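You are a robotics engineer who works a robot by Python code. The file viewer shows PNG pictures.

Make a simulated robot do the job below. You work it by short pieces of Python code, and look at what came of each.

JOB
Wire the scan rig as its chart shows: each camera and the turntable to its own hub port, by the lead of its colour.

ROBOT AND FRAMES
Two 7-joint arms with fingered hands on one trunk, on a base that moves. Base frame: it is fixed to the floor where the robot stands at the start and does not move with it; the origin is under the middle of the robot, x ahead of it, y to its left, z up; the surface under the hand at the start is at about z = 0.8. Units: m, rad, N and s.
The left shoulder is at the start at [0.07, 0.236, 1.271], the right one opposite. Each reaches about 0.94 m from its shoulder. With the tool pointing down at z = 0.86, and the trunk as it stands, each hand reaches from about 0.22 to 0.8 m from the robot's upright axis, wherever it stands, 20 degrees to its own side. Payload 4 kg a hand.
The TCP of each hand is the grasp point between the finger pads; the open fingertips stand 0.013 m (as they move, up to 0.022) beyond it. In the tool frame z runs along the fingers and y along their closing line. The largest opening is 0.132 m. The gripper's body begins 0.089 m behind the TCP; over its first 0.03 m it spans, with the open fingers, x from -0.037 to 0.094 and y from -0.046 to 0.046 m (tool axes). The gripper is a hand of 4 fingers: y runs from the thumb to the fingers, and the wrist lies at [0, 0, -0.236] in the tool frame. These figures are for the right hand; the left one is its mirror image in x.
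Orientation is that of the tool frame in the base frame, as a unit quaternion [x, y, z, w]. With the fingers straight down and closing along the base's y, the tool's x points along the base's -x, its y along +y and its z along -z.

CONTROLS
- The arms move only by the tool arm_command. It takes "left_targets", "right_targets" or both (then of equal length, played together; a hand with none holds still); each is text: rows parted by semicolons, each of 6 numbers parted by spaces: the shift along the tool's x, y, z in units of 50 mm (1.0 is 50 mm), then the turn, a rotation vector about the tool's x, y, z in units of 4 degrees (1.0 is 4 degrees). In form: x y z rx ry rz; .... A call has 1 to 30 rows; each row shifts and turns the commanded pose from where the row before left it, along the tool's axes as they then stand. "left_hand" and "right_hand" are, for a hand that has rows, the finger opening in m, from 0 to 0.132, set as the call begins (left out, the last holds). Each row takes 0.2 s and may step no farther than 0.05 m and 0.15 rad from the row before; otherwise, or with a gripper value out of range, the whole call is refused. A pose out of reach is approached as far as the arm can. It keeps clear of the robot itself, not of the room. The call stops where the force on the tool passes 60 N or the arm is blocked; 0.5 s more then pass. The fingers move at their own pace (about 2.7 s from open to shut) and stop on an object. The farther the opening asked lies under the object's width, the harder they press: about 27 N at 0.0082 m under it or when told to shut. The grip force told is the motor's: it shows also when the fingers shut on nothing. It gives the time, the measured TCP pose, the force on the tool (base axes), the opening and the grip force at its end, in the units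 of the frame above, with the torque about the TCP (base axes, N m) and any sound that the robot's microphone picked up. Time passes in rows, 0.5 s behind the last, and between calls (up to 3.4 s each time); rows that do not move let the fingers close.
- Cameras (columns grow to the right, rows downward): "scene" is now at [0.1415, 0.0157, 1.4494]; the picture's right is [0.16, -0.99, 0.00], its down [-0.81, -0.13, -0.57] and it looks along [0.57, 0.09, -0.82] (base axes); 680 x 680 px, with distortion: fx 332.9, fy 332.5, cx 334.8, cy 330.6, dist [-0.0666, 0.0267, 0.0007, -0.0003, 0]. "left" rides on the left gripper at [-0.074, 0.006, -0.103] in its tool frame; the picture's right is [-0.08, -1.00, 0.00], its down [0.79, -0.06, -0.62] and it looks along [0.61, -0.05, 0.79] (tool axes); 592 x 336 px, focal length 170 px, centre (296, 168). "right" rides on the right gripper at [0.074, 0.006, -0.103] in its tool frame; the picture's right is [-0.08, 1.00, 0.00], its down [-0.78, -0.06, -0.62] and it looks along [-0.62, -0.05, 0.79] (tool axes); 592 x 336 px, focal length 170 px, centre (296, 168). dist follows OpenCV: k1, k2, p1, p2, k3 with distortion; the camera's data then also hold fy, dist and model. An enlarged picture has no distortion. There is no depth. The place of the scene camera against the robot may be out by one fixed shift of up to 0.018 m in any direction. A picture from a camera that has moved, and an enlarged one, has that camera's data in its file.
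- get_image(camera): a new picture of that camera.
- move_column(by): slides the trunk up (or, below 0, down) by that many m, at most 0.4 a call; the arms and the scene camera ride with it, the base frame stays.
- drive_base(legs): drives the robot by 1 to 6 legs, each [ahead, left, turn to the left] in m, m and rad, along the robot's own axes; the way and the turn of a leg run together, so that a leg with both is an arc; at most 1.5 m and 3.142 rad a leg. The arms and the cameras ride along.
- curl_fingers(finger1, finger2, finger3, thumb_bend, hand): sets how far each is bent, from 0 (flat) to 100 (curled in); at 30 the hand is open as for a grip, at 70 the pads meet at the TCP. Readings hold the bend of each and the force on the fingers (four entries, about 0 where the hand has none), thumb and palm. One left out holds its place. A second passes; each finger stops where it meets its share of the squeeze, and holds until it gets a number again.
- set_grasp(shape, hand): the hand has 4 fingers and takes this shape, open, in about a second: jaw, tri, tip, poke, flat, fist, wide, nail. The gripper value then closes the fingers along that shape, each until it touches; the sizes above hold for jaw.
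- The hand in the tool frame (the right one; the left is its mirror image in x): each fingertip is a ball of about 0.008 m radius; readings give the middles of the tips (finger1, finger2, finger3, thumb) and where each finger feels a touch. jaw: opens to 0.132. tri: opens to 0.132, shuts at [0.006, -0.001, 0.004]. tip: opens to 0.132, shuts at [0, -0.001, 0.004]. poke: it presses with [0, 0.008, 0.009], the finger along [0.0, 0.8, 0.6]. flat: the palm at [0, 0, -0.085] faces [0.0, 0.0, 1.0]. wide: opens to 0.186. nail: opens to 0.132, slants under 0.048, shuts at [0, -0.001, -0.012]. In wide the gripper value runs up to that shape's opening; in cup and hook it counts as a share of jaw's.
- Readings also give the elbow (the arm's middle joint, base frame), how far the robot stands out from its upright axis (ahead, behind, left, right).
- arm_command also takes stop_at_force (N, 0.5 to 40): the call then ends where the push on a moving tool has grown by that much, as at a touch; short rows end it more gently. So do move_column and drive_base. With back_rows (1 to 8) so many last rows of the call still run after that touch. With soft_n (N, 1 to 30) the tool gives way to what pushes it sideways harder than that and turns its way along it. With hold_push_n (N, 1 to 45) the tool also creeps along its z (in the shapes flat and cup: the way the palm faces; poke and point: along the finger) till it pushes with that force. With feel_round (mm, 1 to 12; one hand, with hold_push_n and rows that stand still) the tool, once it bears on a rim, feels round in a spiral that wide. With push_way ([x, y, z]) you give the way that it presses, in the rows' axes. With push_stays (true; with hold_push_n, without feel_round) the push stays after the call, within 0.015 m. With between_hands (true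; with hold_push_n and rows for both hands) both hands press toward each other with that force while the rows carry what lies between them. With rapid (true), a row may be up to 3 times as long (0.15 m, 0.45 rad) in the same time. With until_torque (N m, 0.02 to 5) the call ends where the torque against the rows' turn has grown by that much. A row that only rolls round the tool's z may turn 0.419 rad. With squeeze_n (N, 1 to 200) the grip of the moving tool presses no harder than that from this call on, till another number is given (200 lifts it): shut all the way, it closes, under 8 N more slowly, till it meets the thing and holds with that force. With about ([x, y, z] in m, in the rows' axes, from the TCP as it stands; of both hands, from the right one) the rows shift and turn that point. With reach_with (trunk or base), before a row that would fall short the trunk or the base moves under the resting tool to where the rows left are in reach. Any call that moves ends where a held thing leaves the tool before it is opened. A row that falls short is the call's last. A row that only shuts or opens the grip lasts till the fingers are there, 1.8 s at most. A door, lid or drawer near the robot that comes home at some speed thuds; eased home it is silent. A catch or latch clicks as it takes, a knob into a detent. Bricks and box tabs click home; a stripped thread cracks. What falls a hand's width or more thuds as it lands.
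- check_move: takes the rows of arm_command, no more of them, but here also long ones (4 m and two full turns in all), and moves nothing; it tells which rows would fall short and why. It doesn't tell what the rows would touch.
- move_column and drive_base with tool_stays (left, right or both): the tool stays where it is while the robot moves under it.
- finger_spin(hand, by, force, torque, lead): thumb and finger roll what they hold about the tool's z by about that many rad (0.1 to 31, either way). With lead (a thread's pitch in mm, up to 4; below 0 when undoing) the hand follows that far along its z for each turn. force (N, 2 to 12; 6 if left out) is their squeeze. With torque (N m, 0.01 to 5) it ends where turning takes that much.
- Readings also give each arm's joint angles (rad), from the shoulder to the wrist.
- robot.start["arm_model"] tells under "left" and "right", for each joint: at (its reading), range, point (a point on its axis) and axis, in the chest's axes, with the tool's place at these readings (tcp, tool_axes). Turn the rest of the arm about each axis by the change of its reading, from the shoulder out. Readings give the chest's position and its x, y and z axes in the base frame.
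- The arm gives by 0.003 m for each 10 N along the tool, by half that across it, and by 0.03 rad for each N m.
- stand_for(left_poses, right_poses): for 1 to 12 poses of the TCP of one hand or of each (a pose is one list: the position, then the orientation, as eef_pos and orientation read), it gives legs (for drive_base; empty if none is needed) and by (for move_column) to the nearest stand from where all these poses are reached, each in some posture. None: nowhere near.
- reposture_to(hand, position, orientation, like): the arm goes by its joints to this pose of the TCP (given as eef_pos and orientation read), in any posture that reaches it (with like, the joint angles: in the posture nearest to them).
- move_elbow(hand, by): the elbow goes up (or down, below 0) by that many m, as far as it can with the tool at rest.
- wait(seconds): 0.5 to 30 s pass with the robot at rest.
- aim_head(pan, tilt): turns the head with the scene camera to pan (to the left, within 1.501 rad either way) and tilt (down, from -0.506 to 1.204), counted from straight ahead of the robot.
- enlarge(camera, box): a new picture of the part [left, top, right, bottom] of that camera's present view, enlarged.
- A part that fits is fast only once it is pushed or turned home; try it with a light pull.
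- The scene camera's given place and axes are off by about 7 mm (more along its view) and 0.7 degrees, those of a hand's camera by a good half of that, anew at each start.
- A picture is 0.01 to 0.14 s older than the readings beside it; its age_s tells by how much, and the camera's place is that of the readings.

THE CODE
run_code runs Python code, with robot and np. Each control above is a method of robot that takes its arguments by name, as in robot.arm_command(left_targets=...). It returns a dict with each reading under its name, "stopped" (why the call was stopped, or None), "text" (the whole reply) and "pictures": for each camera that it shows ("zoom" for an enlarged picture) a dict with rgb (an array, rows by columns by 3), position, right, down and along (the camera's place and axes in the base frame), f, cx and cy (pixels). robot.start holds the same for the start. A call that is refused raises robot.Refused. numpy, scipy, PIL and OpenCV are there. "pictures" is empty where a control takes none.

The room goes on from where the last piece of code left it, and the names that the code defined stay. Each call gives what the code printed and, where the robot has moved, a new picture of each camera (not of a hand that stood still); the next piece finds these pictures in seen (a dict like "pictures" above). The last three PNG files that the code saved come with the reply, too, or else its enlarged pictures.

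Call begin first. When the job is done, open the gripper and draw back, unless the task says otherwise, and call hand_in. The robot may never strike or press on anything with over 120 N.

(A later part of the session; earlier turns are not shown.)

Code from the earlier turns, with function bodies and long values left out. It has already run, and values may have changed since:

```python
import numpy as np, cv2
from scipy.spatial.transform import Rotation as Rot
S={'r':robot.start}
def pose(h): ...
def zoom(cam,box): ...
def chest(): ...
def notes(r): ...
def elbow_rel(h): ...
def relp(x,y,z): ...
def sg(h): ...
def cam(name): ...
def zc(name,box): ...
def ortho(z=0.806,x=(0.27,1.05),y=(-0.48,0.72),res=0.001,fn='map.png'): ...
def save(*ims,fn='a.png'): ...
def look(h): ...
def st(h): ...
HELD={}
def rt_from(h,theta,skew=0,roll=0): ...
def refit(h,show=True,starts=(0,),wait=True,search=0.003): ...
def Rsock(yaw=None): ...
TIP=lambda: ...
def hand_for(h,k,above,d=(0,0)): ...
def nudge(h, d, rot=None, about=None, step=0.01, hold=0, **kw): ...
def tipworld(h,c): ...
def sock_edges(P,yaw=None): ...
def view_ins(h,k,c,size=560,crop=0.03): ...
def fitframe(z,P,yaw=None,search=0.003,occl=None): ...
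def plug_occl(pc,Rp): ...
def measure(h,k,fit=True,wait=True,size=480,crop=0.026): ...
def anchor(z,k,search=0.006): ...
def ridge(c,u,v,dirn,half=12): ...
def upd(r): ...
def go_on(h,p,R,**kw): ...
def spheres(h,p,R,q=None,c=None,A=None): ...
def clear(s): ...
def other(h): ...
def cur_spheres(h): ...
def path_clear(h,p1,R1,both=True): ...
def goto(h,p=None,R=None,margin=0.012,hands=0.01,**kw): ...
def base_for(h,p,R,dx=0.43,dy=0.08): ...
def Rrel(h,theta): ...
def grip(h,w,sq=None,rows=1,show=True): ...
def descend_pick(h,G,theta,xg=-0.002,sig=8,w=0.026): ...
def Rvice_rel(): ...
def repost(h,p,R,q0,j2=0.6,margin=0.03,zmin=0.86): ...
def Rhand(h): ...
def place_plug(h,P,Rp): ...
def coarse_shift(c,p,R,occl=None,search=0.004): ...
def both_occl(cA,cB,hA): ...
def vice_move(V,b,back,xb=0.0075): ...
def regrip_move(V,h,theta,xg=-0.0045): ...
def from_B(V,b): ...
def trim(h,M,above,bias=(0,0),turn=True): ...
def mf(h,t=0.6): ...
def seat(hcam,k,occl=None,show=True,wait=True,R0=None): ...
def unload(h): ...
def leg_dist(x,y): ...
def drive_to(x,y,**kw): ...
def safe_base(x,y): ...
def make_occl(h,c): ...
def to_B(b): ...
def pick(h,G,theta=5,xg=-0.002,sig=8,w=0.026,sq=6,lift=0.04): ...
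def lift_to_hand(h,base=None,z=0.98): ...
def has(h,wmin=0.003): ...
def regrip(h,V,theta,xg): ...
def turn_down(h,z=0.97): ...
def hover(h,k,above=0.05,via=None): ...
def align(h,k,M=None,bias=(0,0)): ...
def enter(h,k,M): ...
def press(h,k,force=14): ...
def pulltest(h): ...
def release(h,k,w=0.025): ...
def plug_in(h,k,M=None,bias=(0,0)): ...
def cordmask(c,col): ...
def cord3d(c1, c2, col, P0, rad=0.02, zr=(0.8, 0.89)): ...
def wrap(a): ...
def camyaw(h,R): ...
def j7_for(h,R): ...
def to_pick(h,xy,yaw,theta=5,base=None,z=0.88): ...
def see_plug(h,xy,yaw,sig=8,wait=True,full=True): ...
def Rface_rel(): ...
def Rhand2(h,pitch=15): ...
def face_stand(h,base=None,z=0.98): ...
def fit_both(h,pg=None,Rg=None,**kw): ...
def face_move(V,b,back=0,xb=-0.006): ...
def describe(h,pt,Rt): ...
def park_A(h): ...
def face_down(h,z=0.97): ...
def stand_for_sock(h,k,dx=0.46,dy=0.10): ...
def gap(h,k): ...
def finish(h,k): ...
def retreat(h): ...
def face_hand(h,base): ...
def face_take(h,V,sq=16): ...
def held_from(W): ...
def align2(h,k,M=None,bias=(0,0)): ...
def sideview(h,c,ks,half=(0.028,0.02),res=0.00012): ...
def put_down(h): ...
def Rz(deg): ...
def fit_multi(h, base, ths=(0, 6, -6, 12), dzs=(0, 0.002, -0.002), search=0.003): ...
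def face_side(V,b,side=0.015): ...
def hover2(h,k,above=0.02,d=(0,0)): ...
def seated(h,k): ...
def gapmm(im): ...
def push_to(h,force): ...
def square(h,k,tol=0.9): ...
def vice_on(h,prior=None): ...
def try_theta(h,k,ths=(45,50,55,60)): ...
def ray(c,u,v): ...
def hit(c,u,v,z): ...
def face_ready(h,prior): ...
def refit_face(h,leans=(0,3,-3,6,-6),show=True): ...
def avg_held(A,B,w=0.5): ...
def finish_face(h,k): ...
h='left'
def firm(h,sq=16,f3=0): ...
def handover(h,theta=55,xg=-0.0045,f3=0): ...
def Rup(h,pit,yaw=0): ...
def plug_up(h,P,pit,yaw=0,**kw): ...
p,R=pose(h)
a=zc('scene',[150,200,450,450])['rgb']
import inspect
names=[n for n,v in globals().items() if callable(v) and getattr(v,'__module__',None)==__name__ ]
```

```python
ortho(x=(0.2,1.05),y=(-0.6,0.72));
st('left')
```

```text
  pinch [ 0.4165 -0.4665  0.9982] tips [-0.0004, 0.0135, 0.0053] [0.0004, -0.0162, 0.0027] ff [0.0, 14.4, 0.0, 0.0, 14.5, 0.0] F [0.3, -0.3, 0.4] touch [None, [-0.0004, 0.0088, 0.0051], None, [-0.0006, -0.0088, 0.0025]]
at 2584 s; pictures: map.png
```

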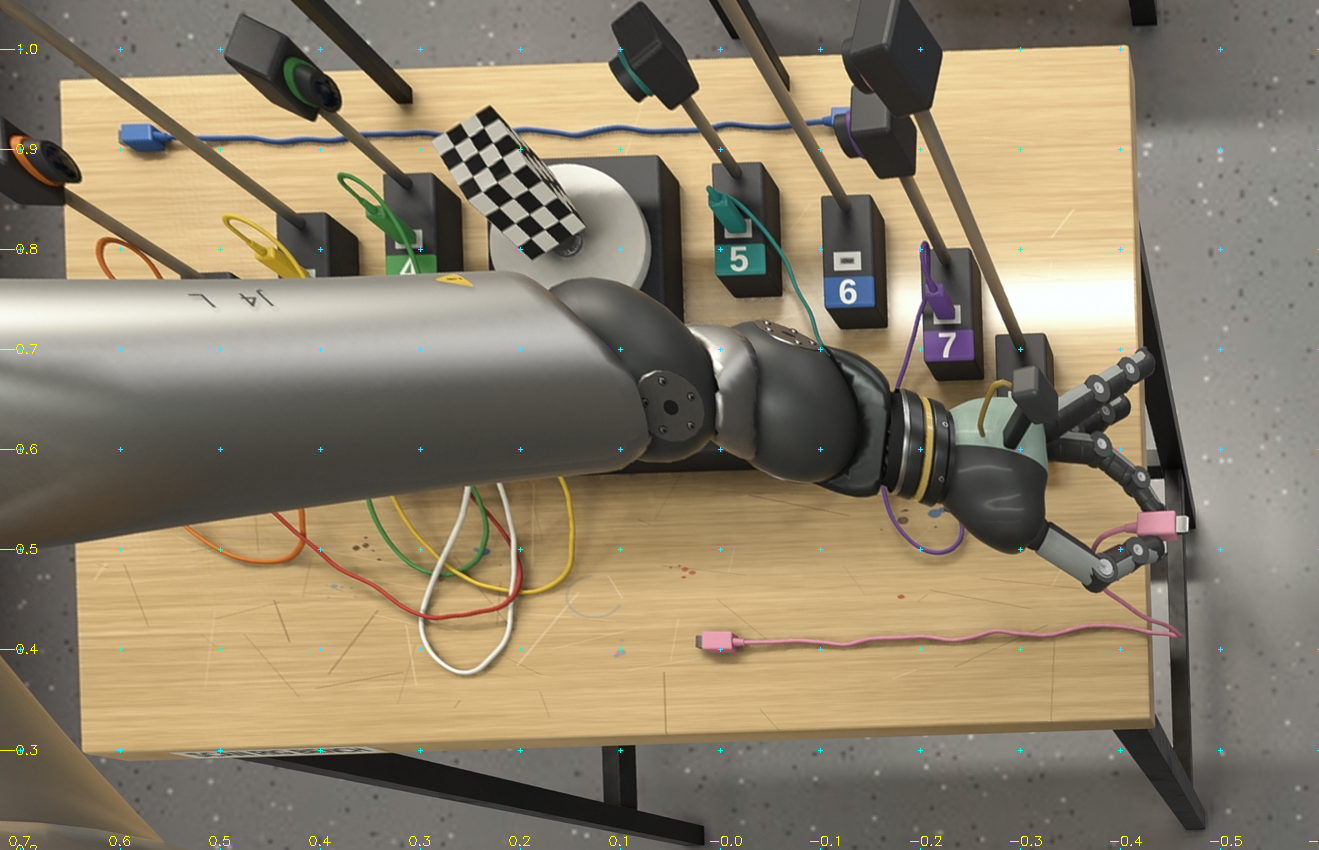

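```python
h='left'
print(chest()[0], S['r']['robot x, y, heading'])
drive_to(-0.08,-0.45)
r=upd(robot.move_column(by=-0.035)); notes(r); print(chest()[0], S['r']['robot x, y, heading'])
upd(robot.aim_head(pan=0.16,tilt=0.96))
F=refit(h)
try_theta(h,'c8',(45,52,60))
st(h)
```

```text
[-0.053  -0.6027  1.4609] [-0.0581, -0.6032, -0.001]
base [-0.083, -0.4481, -0.001] None
[-0.0778 -0.4484  1.4268] [-0.083, -0.4483, -0.001]
  fit 73/80 0.018  in tool [-0.0036 -0.0007  0.0067] theta 45.3 skew -2.2 roll 2.6 tips (mm) [[-3.7, 14.1, -0.7], [-5.0, -15.7, -0.7]]
45 [(0.039, 'post8', 1), (0.04, 'post8', 1), (0.039, 'post8', 1)]
     [[0.608, -0.413, 0.84, 0.011], [0.641, -0.412, 0.873, 0.011], [0.599, -0.263, 0.877, 0.012], [0.5, -0.321, 0.871, 0.022]] (np.float64(-0.07), np.float64(-0.45))
52 [(0.039, 'post8', 1), (0.04, 'post8', 1), (0.039, 'post8', 1)]
     [[0.608, -0.413, 0.844, 0.011], [0.644, -0.412, 0.872, 0.011], [0.603, -0.263, 0.881, 0.012], [0.504, -0.321, 0.887, 0.022]] (np.float64(-0.05), np.float64(-0.45))
60 [(0.039, 'post8', 1), (0.04, 'post8', 1), (0.039, 'post8', 1)]
     [[0.608, -0.413, 0.847, 0.011], [0.647, -0.412, 0.87, 0.011], [0.608, -0.263, 0.884, 0.012], [0.511, -0.321, 0.904, 0.022]] (np.float64(-0.02), np.float64(-0.45))
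  pinch [ 0.3925 -0.3093  0.9618] tips [-0.0004, 0.0135, 0.0053] [0.0004, -0.0162, 0.0027] ff [0.1, 14.4, 0.0, 0.1, 14.5, 0.1] F [0.4, 0.3, 0.3] touch [None, [-0.0002, 0.009, 0.0048], None, [0.0006, -0.0094, 0.0033]]
at 2588 s; pictures: scene, right, left, a.png
```

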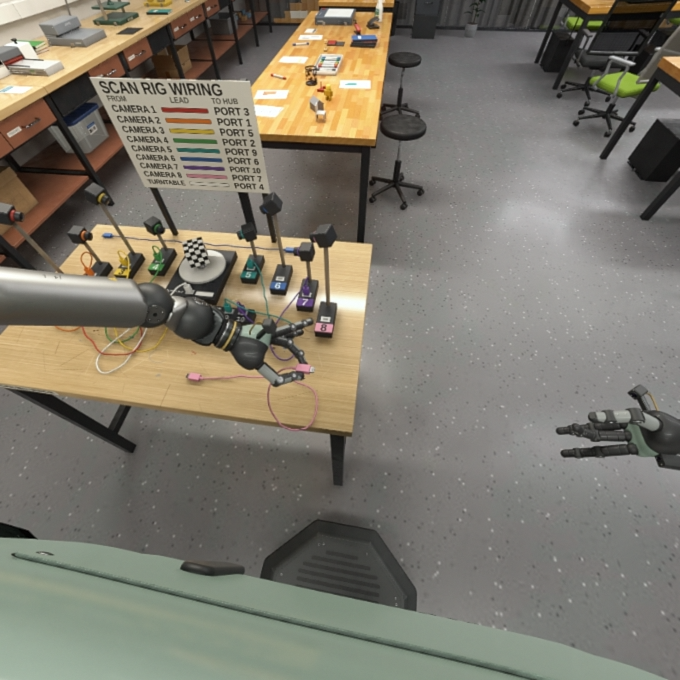

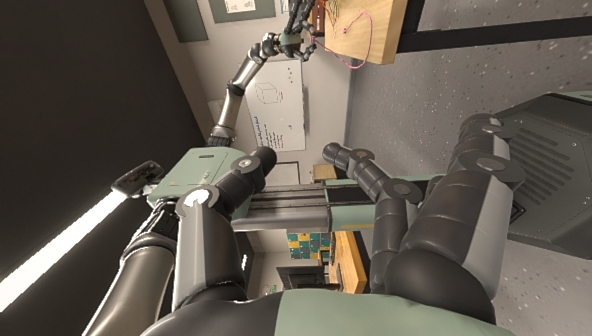

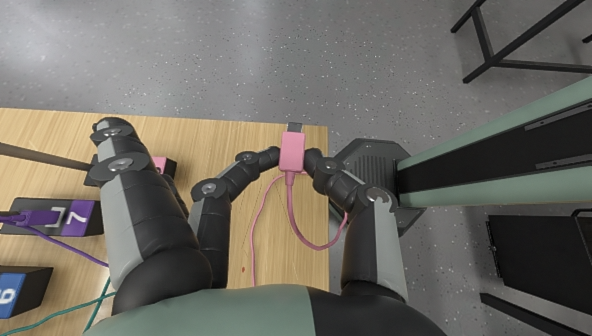

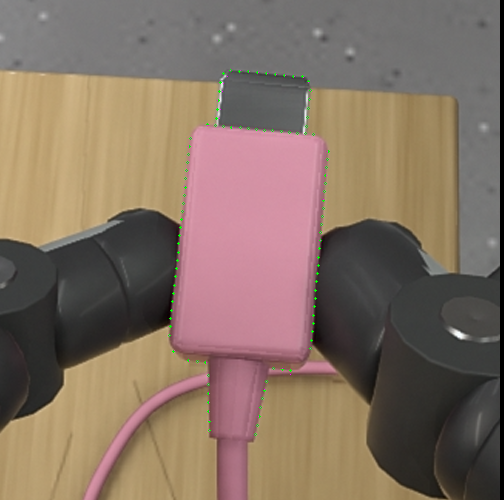

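```python
turn_down(h)
F=refit(h,show=False); im0=F['im']
b=stand_for_sock(h,'c8'); print(b); drive_to(*b)
goto(h,*hand_for(h,'c8',0.06,d=(-0.05,0)))
goto(h,*hand_for(h,'c8',0.03),step=0.015)
print('q',np.round(S['r'][h+'_joint angles'],2),'elbow',elbow_rel(h)); st(h); save(im0)
```

```text
fit 75/80 0.029  in tool [-0.0037 -0.0006  0.0069] theta 46.9 skew -2.2 roll 1.4 tips (mm) [[-4.0, 14.0, -0.9], [-5.3, -15.8, -0.4]]
(np.float64(-0.06), np.float64(-0.44))
q [ 1.29  0.38 -2.14  1.27 -0.3  -0.63  0.77] elbow [ 0.3828  0.3388 -0.1061]
  pinch [ 0.6321 -0.31    0.8888] tips [-0.0004, 0.0135, 0.0053] [0.0004, -0.0162, 0.0027] ff [0.1, 14.4, 0.0, 0.0, 14.5, 0.0] F [-0.2, 0.2, 0.4] touch [None, [-0.0005, 0.0091, 0.0054], None, [0.0001, -0.0093, 0.0033]]
at 2600 s; pictures: scene, left, a.png
```

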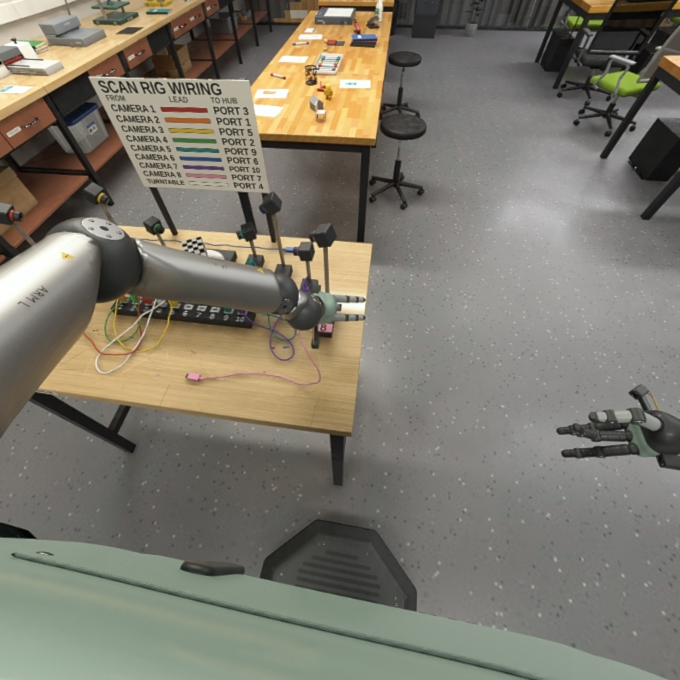

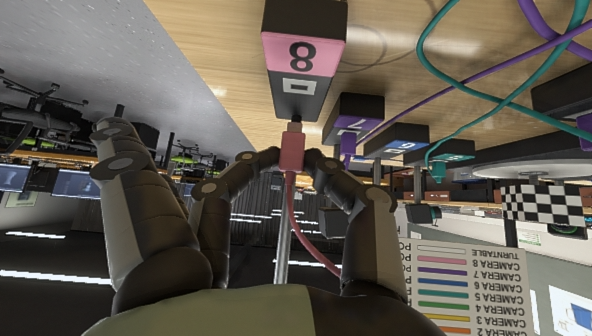

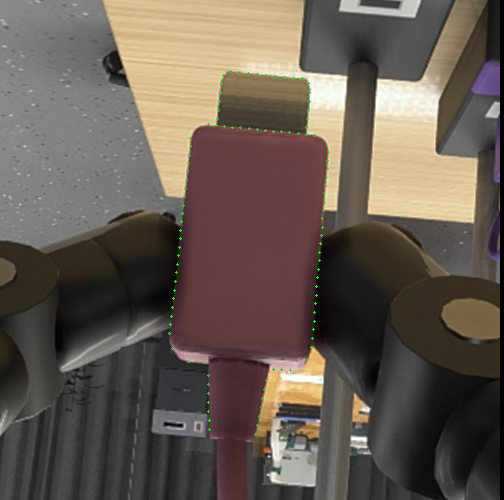

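```python
goto(h,*hand_for(h,'c8',0.02),step=0.01)
plug_in(h,'c8')
```

```text
  fit 78/80 0.046  in tool [-0.0037 -0.0007  0.0069] theta 46.1 skew -2.1 roll 2.3 tips (mm) [[-4.0, 14.1, -0.7], [-5.3, -15.7, -0.7]]
  tip-slot mm [ 0.8 -1.2 20. ] turn needed [-0.1 -0.8 -0.8] | frame {'n': [18, 6, 18, 18], 'med': 0.028} [ 1.4  1.  -1.4] F [-0.17, -0.01, 0.2]
  fit 78/80 0.032  in tool [-0.0038 -0.0006  0.0068] theta 46.4 skew -2.2 roll 2.1 tips (mm) [[-4.0, 14.0, -0.9], [-5.3, -15.8, -0.8]]
  tip-slot mm [-0.6 -0.5 10.3] turn needed [-0.  -0.2 -0. ] | frame {'n': [18, 7, 18, 17], 'med': 0.034} [ 1.2  0.5 -2.7] F [0.06, -0.21, -0.4]
  fit 71/80 0.033  in tool [-0.0039 -0.0006  0.0068] theta 46.8 skew -2.1 roll 1.3 tips (mm) [[-4.0, 14.0, -1.2], [-5.3, -15.8, -0.7]]
  tip-slot mm [-0.1  0.4  2.1] turn needed [0.2 0.4 0.7] | frame {'n': [18, 3, 18, 18], 'med': 0.015} [ 2.2  0.3 -1. ] F [-0.38, 0.1, 0.0]
  tip-slot mm [-0.  -0.2 -2.2] turn needed [0.1 0.3 0.7] | frame {'n': [18, 3, 18, 18], 'med': 0.011} [ 0.   1.5 -1.3] F [-0.05, 0.76, 0.73]
  tip-slot mm [ 1.7 -0.3 -7.8] turn needed [0.2 1.1 0.5] | frame {'n': [18, 2, 18, 8], 'med': 0.012} [ 2.4  0.9 -0.1] F [0.19, 0.94, 7.51]
  pull [-0.08 -1.97 -2.64]
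  tip-slot mm [  1.1   0.1 -10.2] turn needed [0.3 1.  0.7] | frame {'n': [18, 2, 18, 4], 'med': 0.013} [ 1.   0.9 -1. ] F [-1.28, -0.13, 12.39]
at 2629 s; pictures: scene, left, a.png
```

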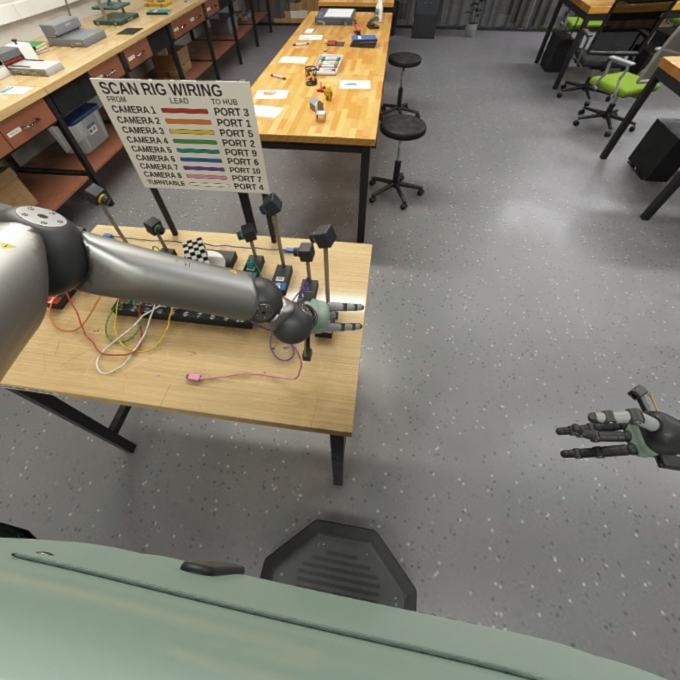

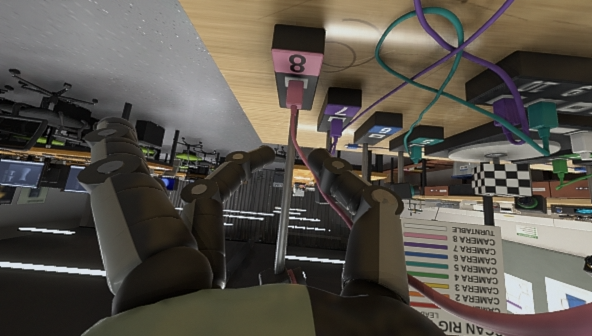

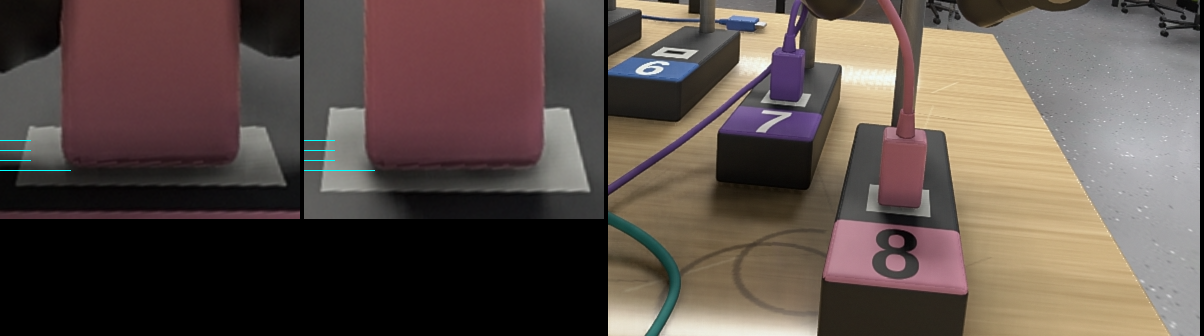

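```python
z=zoom('scene',[250,270,380,400]); z2=zoom('right',[200,0,440,136]); save(z['rgb'],fn='b.png'); st(h); print(pose(h)[0],pose(h)[1].as_matrix().round(2))
c=cam('left'); print(c['position'])
```

```text
pinch [ 0.576  -0.3076  0.9314] tips [-0.0002, 0.02, 0.0046] [-0.0003, -0.0217, 0.0044] ff [0.1, 0.1, 0.0, 0.1, 0.0, 0.1] F [0.9, -0.2, 0.0] touch None
[ 0.5729 -0.3075  0.9346] [[ 0.72 -0.    0.69]
 [ 0.02 -1.   -0.03]
 [ 0.69  0.04 -0.72]]
[ 0.4491 -0.3086  0.9566]
at 2629 s; pictures: b.png
```

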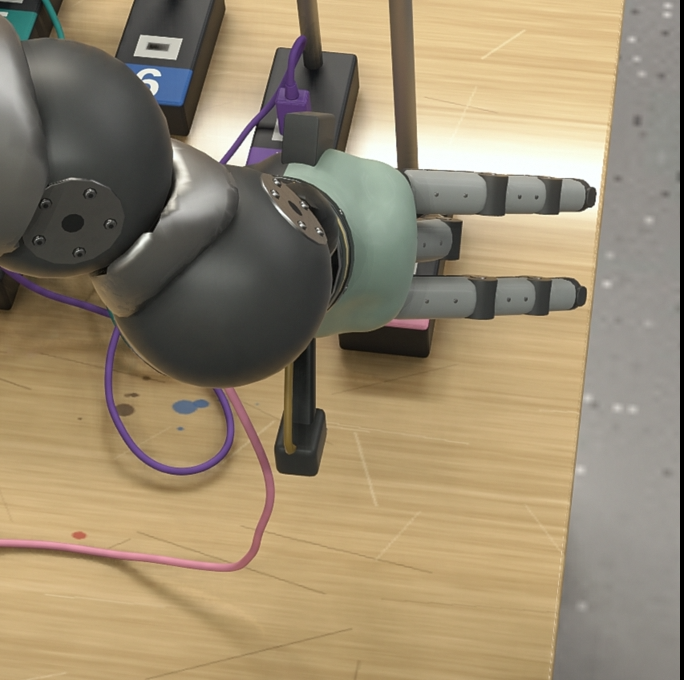

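```python
p,R=pose(h)
R1=Rot.from_rotvec([0,np.radians(35),0])*R
r=goto(h,p+[-0.04,-0.03,0.0],R1,step=0.015,astep=0.06,stop_at_force=3); print(r['stopped']); st(h)
```

```text
None
  pinch [ 0.5359 -0.338   0.9301] tips [-0.0002, 0.02, 0.0046] [-0.0003, -0.0217, 0.0044] ff [0.0, 0.0, 0.0, 0.0, 0.0, 0.0] F [0.4, -0.1, -0.4] touch None
at 2633 s; pictures: scene, left
```

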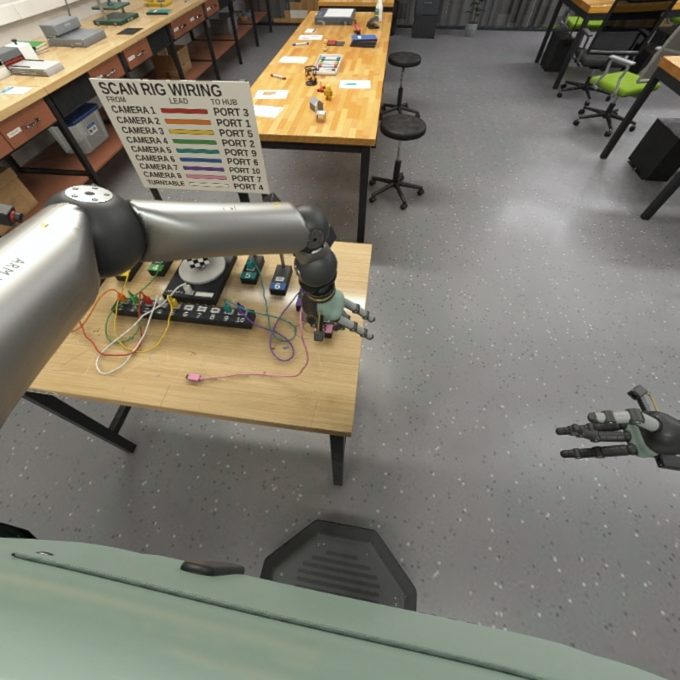

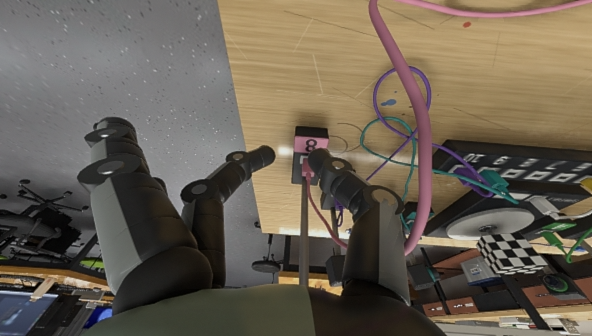

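```python
p,R=pose(h)
r=goto(h,p+[-0.01,-0.05,0.07],R,step=0.015,astep=0.06,stop_at_force=3); print(r['stopped']); st(h)
```

```text
None
  pinch [ 0.5247 -0.3878  0.9996] tips [-0.0002, 0.02, 0.0046] [-0.0003, -0.0217, 0.0044] ff [0.0, 0.0, 0.0, 0.1, 0.1, 0.0] F [0.7, -0.5, -0.1] touch None
at 2637 s; pictures: scene, left
```

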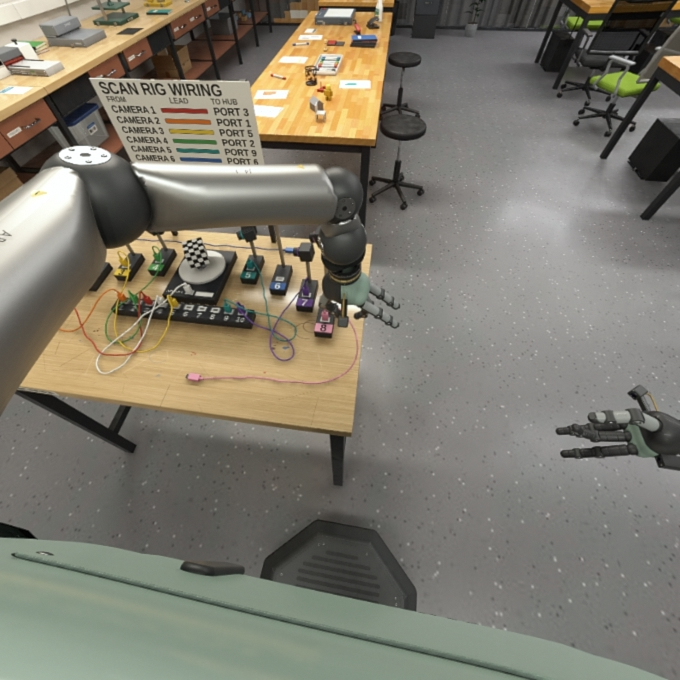

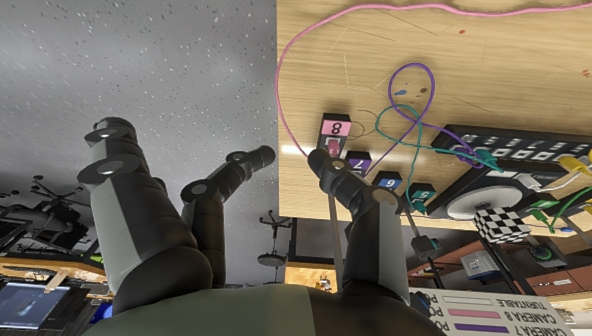

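```python
p,R=pose(h); goto(h,[0.42,-0.36,1.03],R)
to_B('right')
to_pick(h,(0.408,0.005),np.radians(90))
G=see_plug(h,(0.408,0.005),np.radians(90),full=False); save(G['im'])
```

```text
base [-0.0779, -0.1497, -0.002] None
  q [ 1.44  0.38 -2.16  1.57 -1.01 -0.15 -0.37] elbow [ 0.3949  0.3415 -0.0588]
  plug [ 0.4064 -0.001   0.8052] yaw 89.4 fit 85/102 0.022
at 2648 s; pictures: scene, right, left, a.png
```

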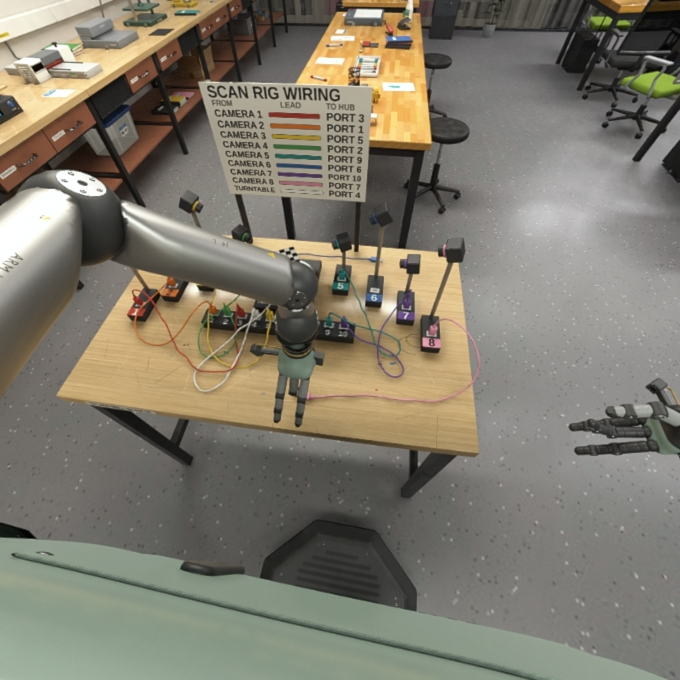

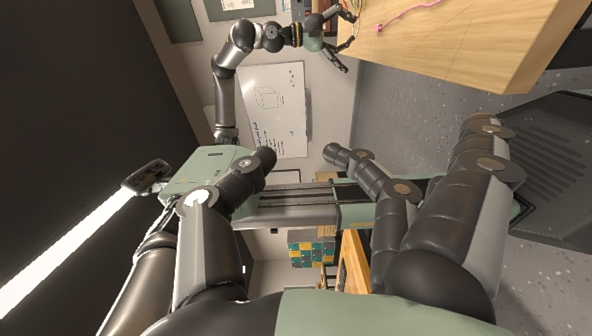

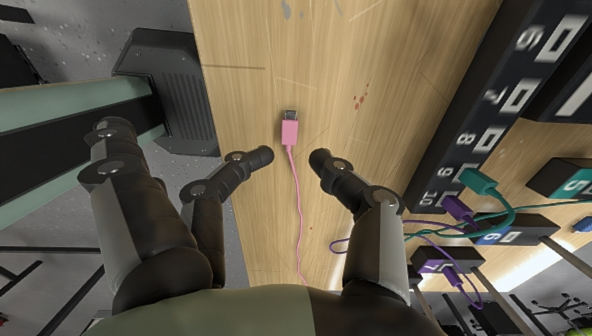

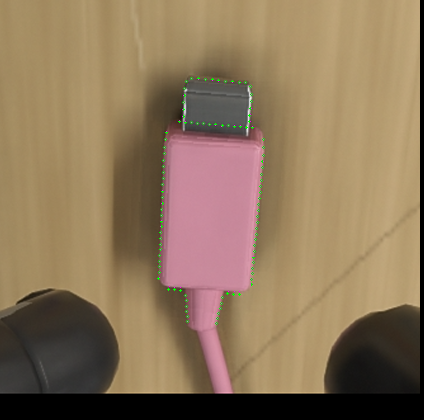

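```python
F=pick(h,G,xg=0.006); HP=held_from(F)
goto(h,pose(h)[0]+[0,0,0.10],step=0.02)
drive_to(-0.11,-0.16)
goto(h,*place_plug(h,relp(0.48,sg(h)*0.03,0.98),Rhand2(h)),step=0.02)
st(h)
```

```text
plug [ 0.4061 -0.0014  0.8052] yaw 89.4 fit 80/99 0.034
  touch True [-0.19 -0.07 -0.09] None
  plug [ 0.4057 -0.002   0.8052] yaw 89.4 fit 71/96 0.101
  in tool [0.0062 0.0002 0.0082] theta 5.0 skew 0.0 roll 0.0 tips (mm) [[6.0, 20.4, 3.8], [6.3, -23.0, 3.9]]
  grip left t 2656.2 w 0.013 g 6.1 tips [0.0001, 0.0149, 0.0053] [0.0, -0.0151, 0.004] ff [0.0, 5.8, 0.0, 0.1, 5.7, 0.1] F [-0.6, 0.2, -0.6]
  fit 47/70 0.034  in tool [ 0.0089 -0.0007  0.0097] theta 3.2 skew 2.9 roll 3.5 tips (mm) [[9.3, 14.8, 5.8], [7.8, -15.2, 5.3]]
base [-0.1113, -0.1591, 0.005] None
  pinch [ 0.3715 -0.1191  0.9832] tips [0.0001, 0.0149, 0.0053] [0.0, -0.0151, 0.004] ff [0.0, 5.7, 0.0, 0.1, 5.7, 0.0] F [0.6, 0.0, 0.5] touch [None, [0.0, 0.0088, 0.0063], None, [-0.0001, -0.0092, 0.0037]]
at 2665 s; pictures: scene, right, left, a.png
```

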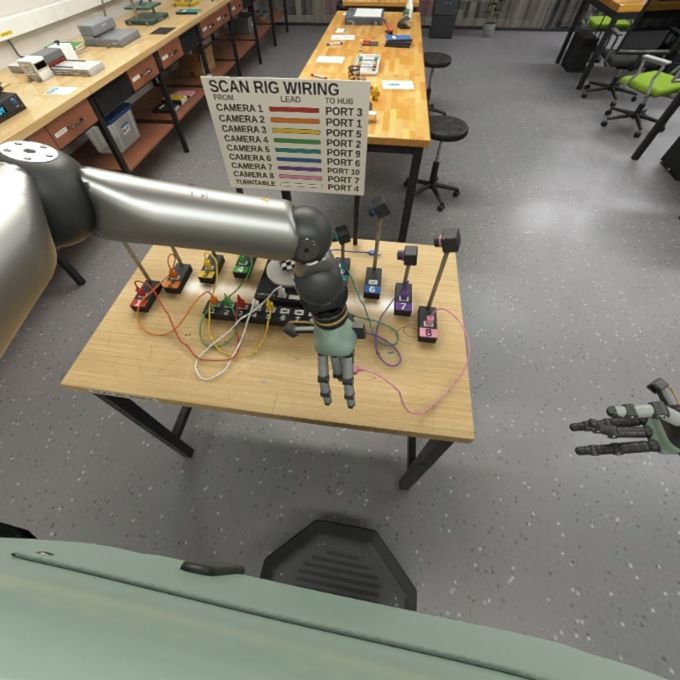

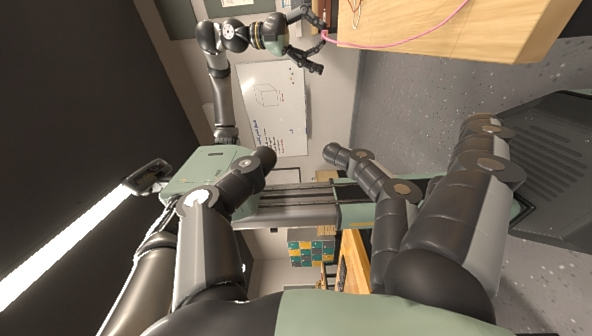

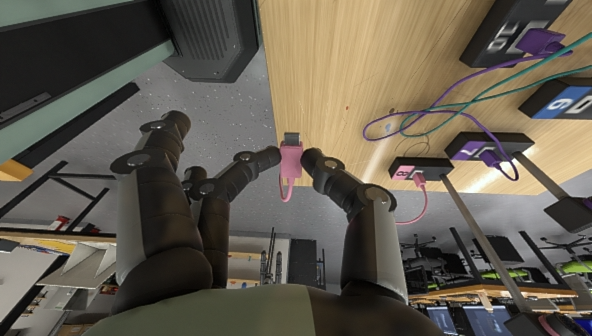

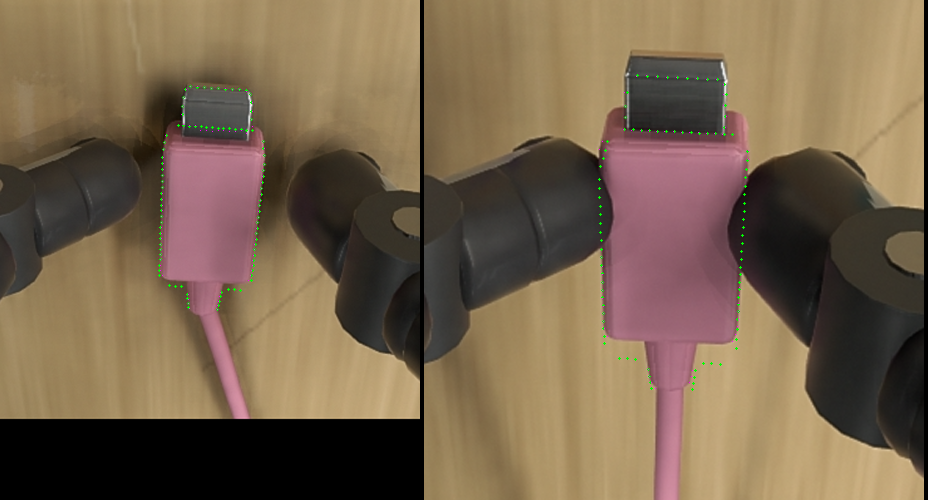

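```python
HELD[h]=(np.array([0.0062,0.0,0.0082]),HP[1])
F=refit(h,starts=(0,-8,-16,-24,8,16))
```

```text
   start 0 0.54 0.057  in tool [ 0.0057 -0.0004  0.0066] theta 10.3 skew 2.1 roll 3.7 tips (mm) [[5.8, 14.9, 3.3], [4.6, -15.1, 2.6]]
   start -8 0.64 0.028  in tool [ 0.0056 -0.0004  0.0097] theta -1.2 skew 2.4 roll 1.3 tips (mm) [[6.2, 14.9, 4.6], [5.1, -15.1, 5.2]]
   start -16 0.68 0.031  in tool [ 0.0062 -0.0004  0.0077] theta -15.2 skew 2.7 roll 0.9 tips (mm) [[7.2, 14.9, 0.9], [6.2, -15.1, 1.7]]
   start -24 0.67 0.028  in tool [ 0.0062 -0.0004  0.0078] theta -15.1 skew 2.8 roll 0.9 tips (mm) [[7.3, 14.9, 1.0], [6.3, -15.1, 1.8]]
   start 8 0.61 0.077  in tool [ 0.0082 -0.0006  0.0112] theta 13.5 skew 3.3 roll 4.9 tips (mm) [[7.4, 14.4, 8.9], [5.5, -15.6, 7.6]]
   start 16 0.51 0.039  in tool [ 0.0077 -0.0007  0.0099] theta 22.8 skew 1.9 roll 5.8 tips (mm) [[5.7, 14.6, 8.7], [4.3, -15.3, 6.8]]
  fit 39/57 0.031  in tool [ 0.0062 -0.0004  0.0077] theta -15.2 skew 2.7 roll 0.9 tips (mm) [[7.2, 14.9, 0.9], [6.2, -15.1, 1.7]]
at 2666 s; pictures: scene, a.png
```

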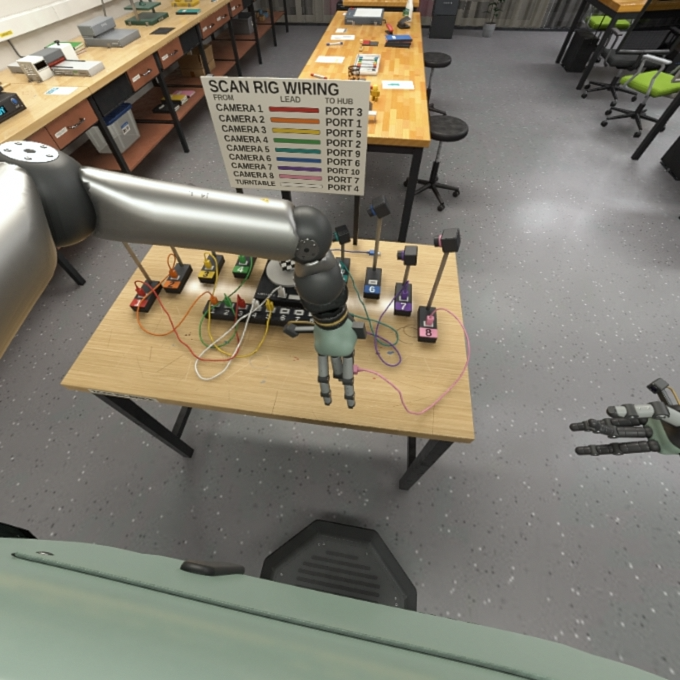

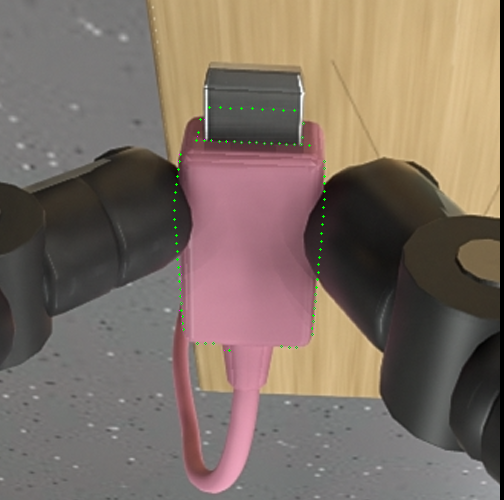

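```python
HP=(np.array([0.0062,-0.0003,0.0080]),rt_from(h,3)); HELD[h]=HP
goto(h,*place_plug(h,relp(0.48,sg(h)*0.03,0.98),Rhand2(h)),step=0.02)
V2=face_ready(h,HP)
```

```text
85 -6 -0.002 [62, 50] [-0.6 -0.  -3.3]  in tool [ 0.0061 -0.0006  0.0101] theta 0.5 skew 2.3 roll 0.1 tips (mm) [[6.7, 14.9, 5.6], [4.6, -17.3, 5.9]]
    84 -6 0 [61, 50] [-0.4 -0.4 -3.1]  in tool [ 0.006  -0.0006  0.0101] theta 0.4 skew 2.3 roll 0.0 tips (mm) [[6.7, 14.9, 5.5], [4.6, -17.3, 5.9]]
    80 0 0.002 [71, 36] [ 0.4  1.7 -3. ]  in tool [ 0.0062 -0.0006  0.0097] theta 2.5 skew 2.3 roll 0.3 tips (mm) [[6.7, 14.8, 5.5], [4.6, -17.3, 5.6]]
    74 0 -0.002 [65, 40] [-0.2  0.8  0.9]  in tool [ 0.0047 -0.0004  0.0064] theta 2.7 skew 1.9 roll 1.1 tips (mm) [[5.2, 14.7, 2.3], [3.3, -17.4, 2.0]]
    92 0 -0.002 [54, 49] [-0.2 -1.  -2.3]  in tool [ 0.0052 -0.0006  0.0095] theta 1.8 skew 2.3 roll 0.9 tips (mm) [[5.8, 14.8, 5.3], [3.7, -17.3, 5.2]]
    88 5 0 [50, 48] [-0.  -1.4 -1.1]  in tool [ 0.0055 -0.0006  0.0084] theta 1.9 skew 2.3 roll 1.0 tips (mm) [[6.1, 14.8, 4.2], [4.0, -17.3, 4.0]]
    76 5 -0.002 [51, 46] [ 0.4  3.5 -2.3]  in tool [ 0.0055 -0.0006  0.0083] theta 1.9 skew 2.3 roll 1.1 tips (mm) [[6.1, 14.8, 4.1], [3.9, -17.3, 3.9]]
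    70 0 0 [55, 37] [-0.2  3.5 -3.3]  in tool [ 0.0058 -0.0005  0.0091] theta 1.6 skew 2.1 roll -1.0 tips (mm) [[6.3, 14.9, 4.4], [4.3, -17.3, 5.4]]
  pinch in plug frame [-8.9 -0.2  0.1]
at 2679 s; pictures: scene, right, left, b.png, a.png
```

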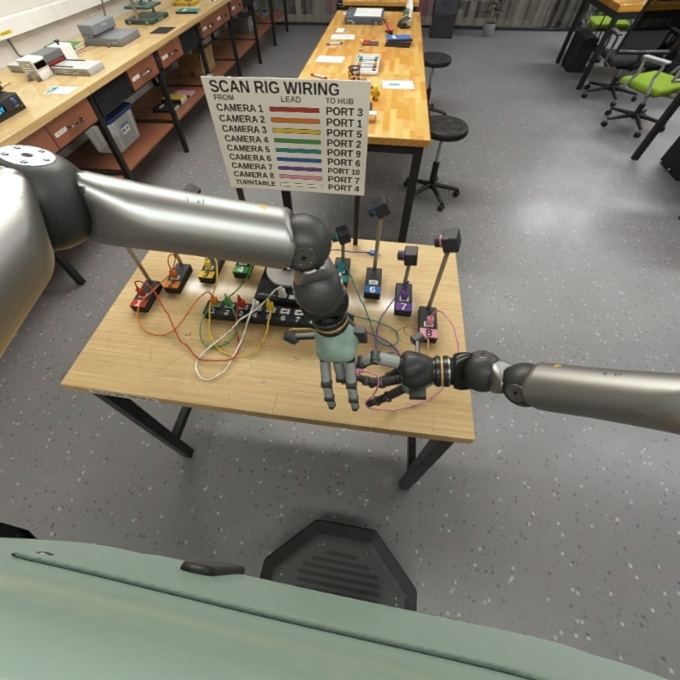

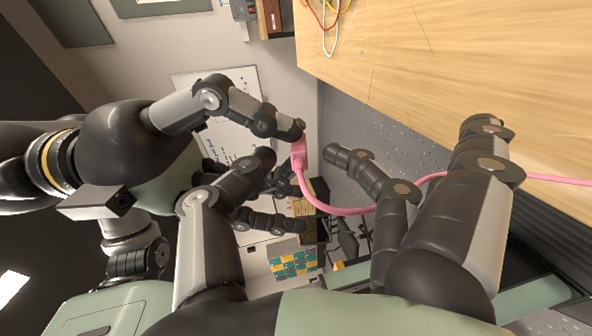

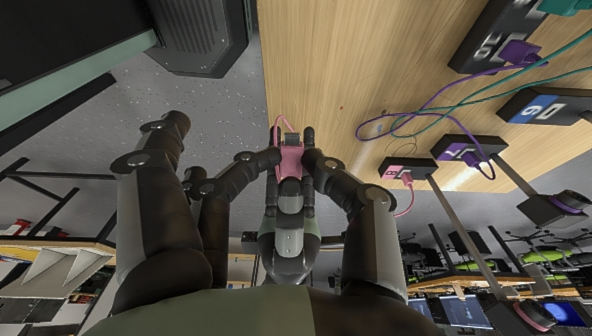

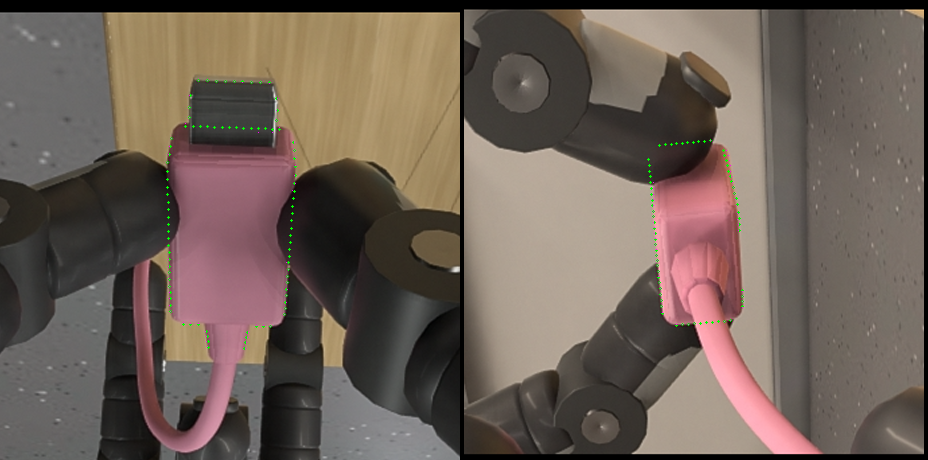

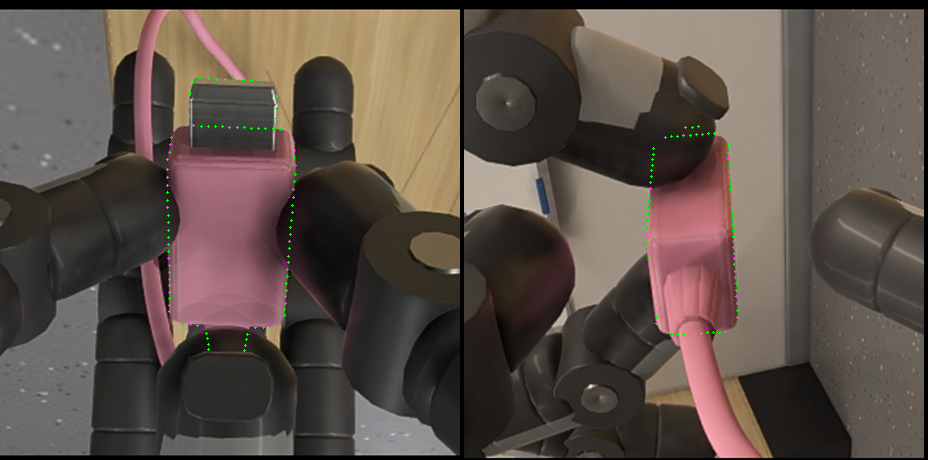

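```python
W=face_take(h,V2); h=other(h); print(h); st(h)
face_down(h); Ff=refit_face(h)
```

```text
idle [0.0, 68.0, 4.0, 68.0] [0.0, 16.0, 0.1, 0.1, 16.0, 0.0]
  fit 42/49 0.023  face grip: pinch in plug (mm) [-6.9 -0.  -0.5] axis lean x,y -0.7 -3.0 twist 0.6
right
  pinch [ 0.3703 -0.1311  0.9798] tips [0.0, 0.0103, 0.0051] [-0.0005, -0.0123, 0.0034] ff [0.1, 16.0, 0.1, 0.0, 15.9, 0.0] F [0.6, 0.0, 0.4] touch [None, [-0.0006, 0.0058, 0.0042], None, [0.0009, -0.0049, 0.0037]]
  q [ 1.52  0.32 -1.93  1.58 -1.22 -0.01 -0.33] elbow [ 0.4047  0.3195 -0.0275]
    0 41/49 0.021  face grip: pinch in plug (mm) [-8.4  1.  -0.7] axis lean x,y 0.4 -4.7 twist -0.3
    3 41/49 0.023  face grip: pinch in plug (mm) [-8.4  1.  -0.7] axis lean x,y 0.4 -4.7 twist -0.3
    -3 42/50 0.026  face grip: pinch in plug (mm) [-8.4  1.  -0.7] axis lean x,y 0.3 -4.6 twist -0.3
    6 42/49 0.027  face grip: pinch in plug (mm) [-8.4  1.  -0.7] axis lean x,y 0.4 -4.7 twist -0.4
    -6 41/49 0.022  face grip: pinch in plug (mm) [-8.4  1.  -0.7] axis lean x,y 0.4 -4.7 twist -0.3
  best -3
at 2703 s; pictures: scene, right, left, a.png, c.png
```

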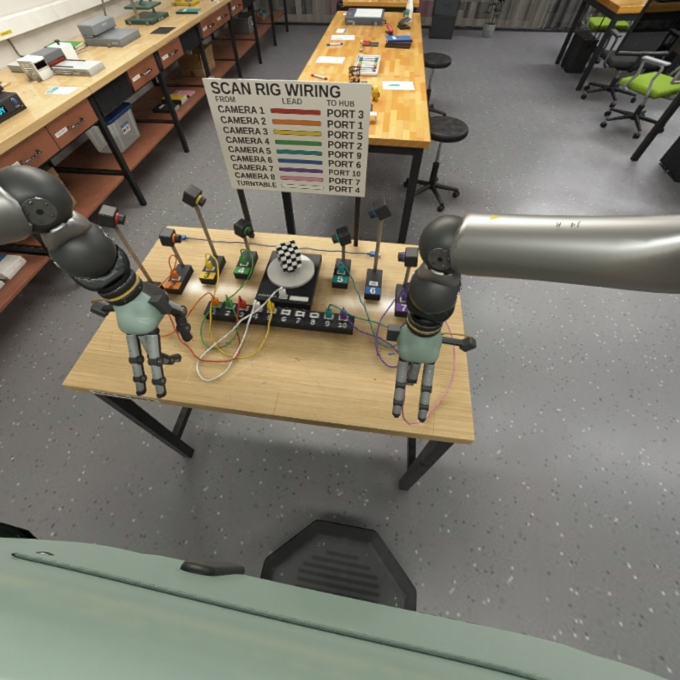

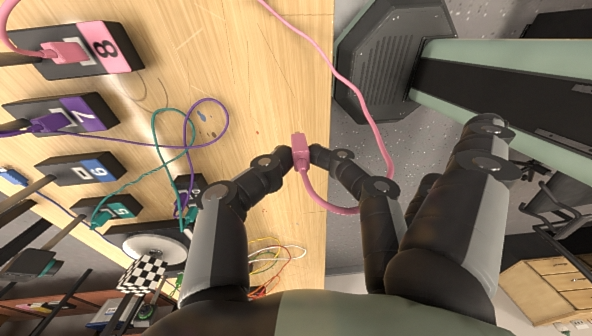

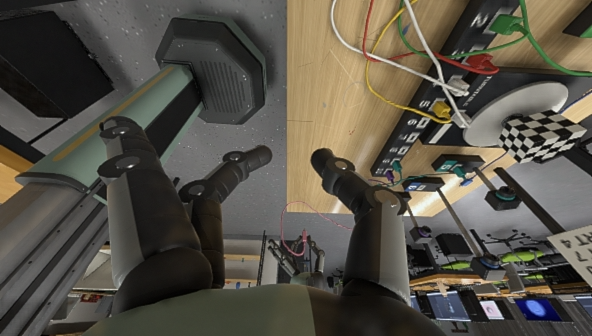

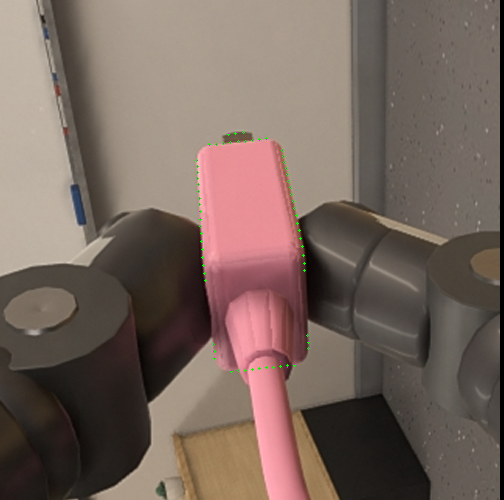

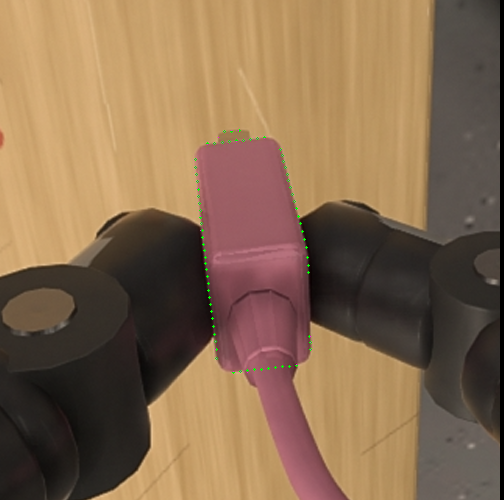

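```python
k='p7'; b=stand_for_sock(h,k); print(b); drive_to(*b,stop_at_force=10)
M=hover2(h,k,0.015); st(h)
```

```text
(np.float64(0.1), np.float64(0.19))
base [0.1037, 0.1887, -0.004] None
  q [ 1.36  0.35 -2.02  1.36 -1.05 -0.03 -0.58] elbow [ 0.3903  0.3298 -0.0818]
  tip-slot mm [ 1.1 -2.5 16.7] turn needed [-0.2  0.4 -0.1] | frame {'n': [0, 18, 18, 17], 'med': 0.006} [-0.3 -0.1  0.6] F [-0.14, 0.29, 0.11]
  pinch [0.6126 0.0533 0.8767] tips [0.0, 0.0103, 0.0051] [-0.0005, -0.0123, 0.0034] ff [0.0, 16.2, 0.0, 0.1, 16.1, 0.1] F [-0.5, -0.4, 0.8] touch [None, [0.0002, 0.0064, 0.0055], None, [-0.0005, -0.0056, 0.0048]]
at 2714 s; pictures: scene, right, left, a.png
```

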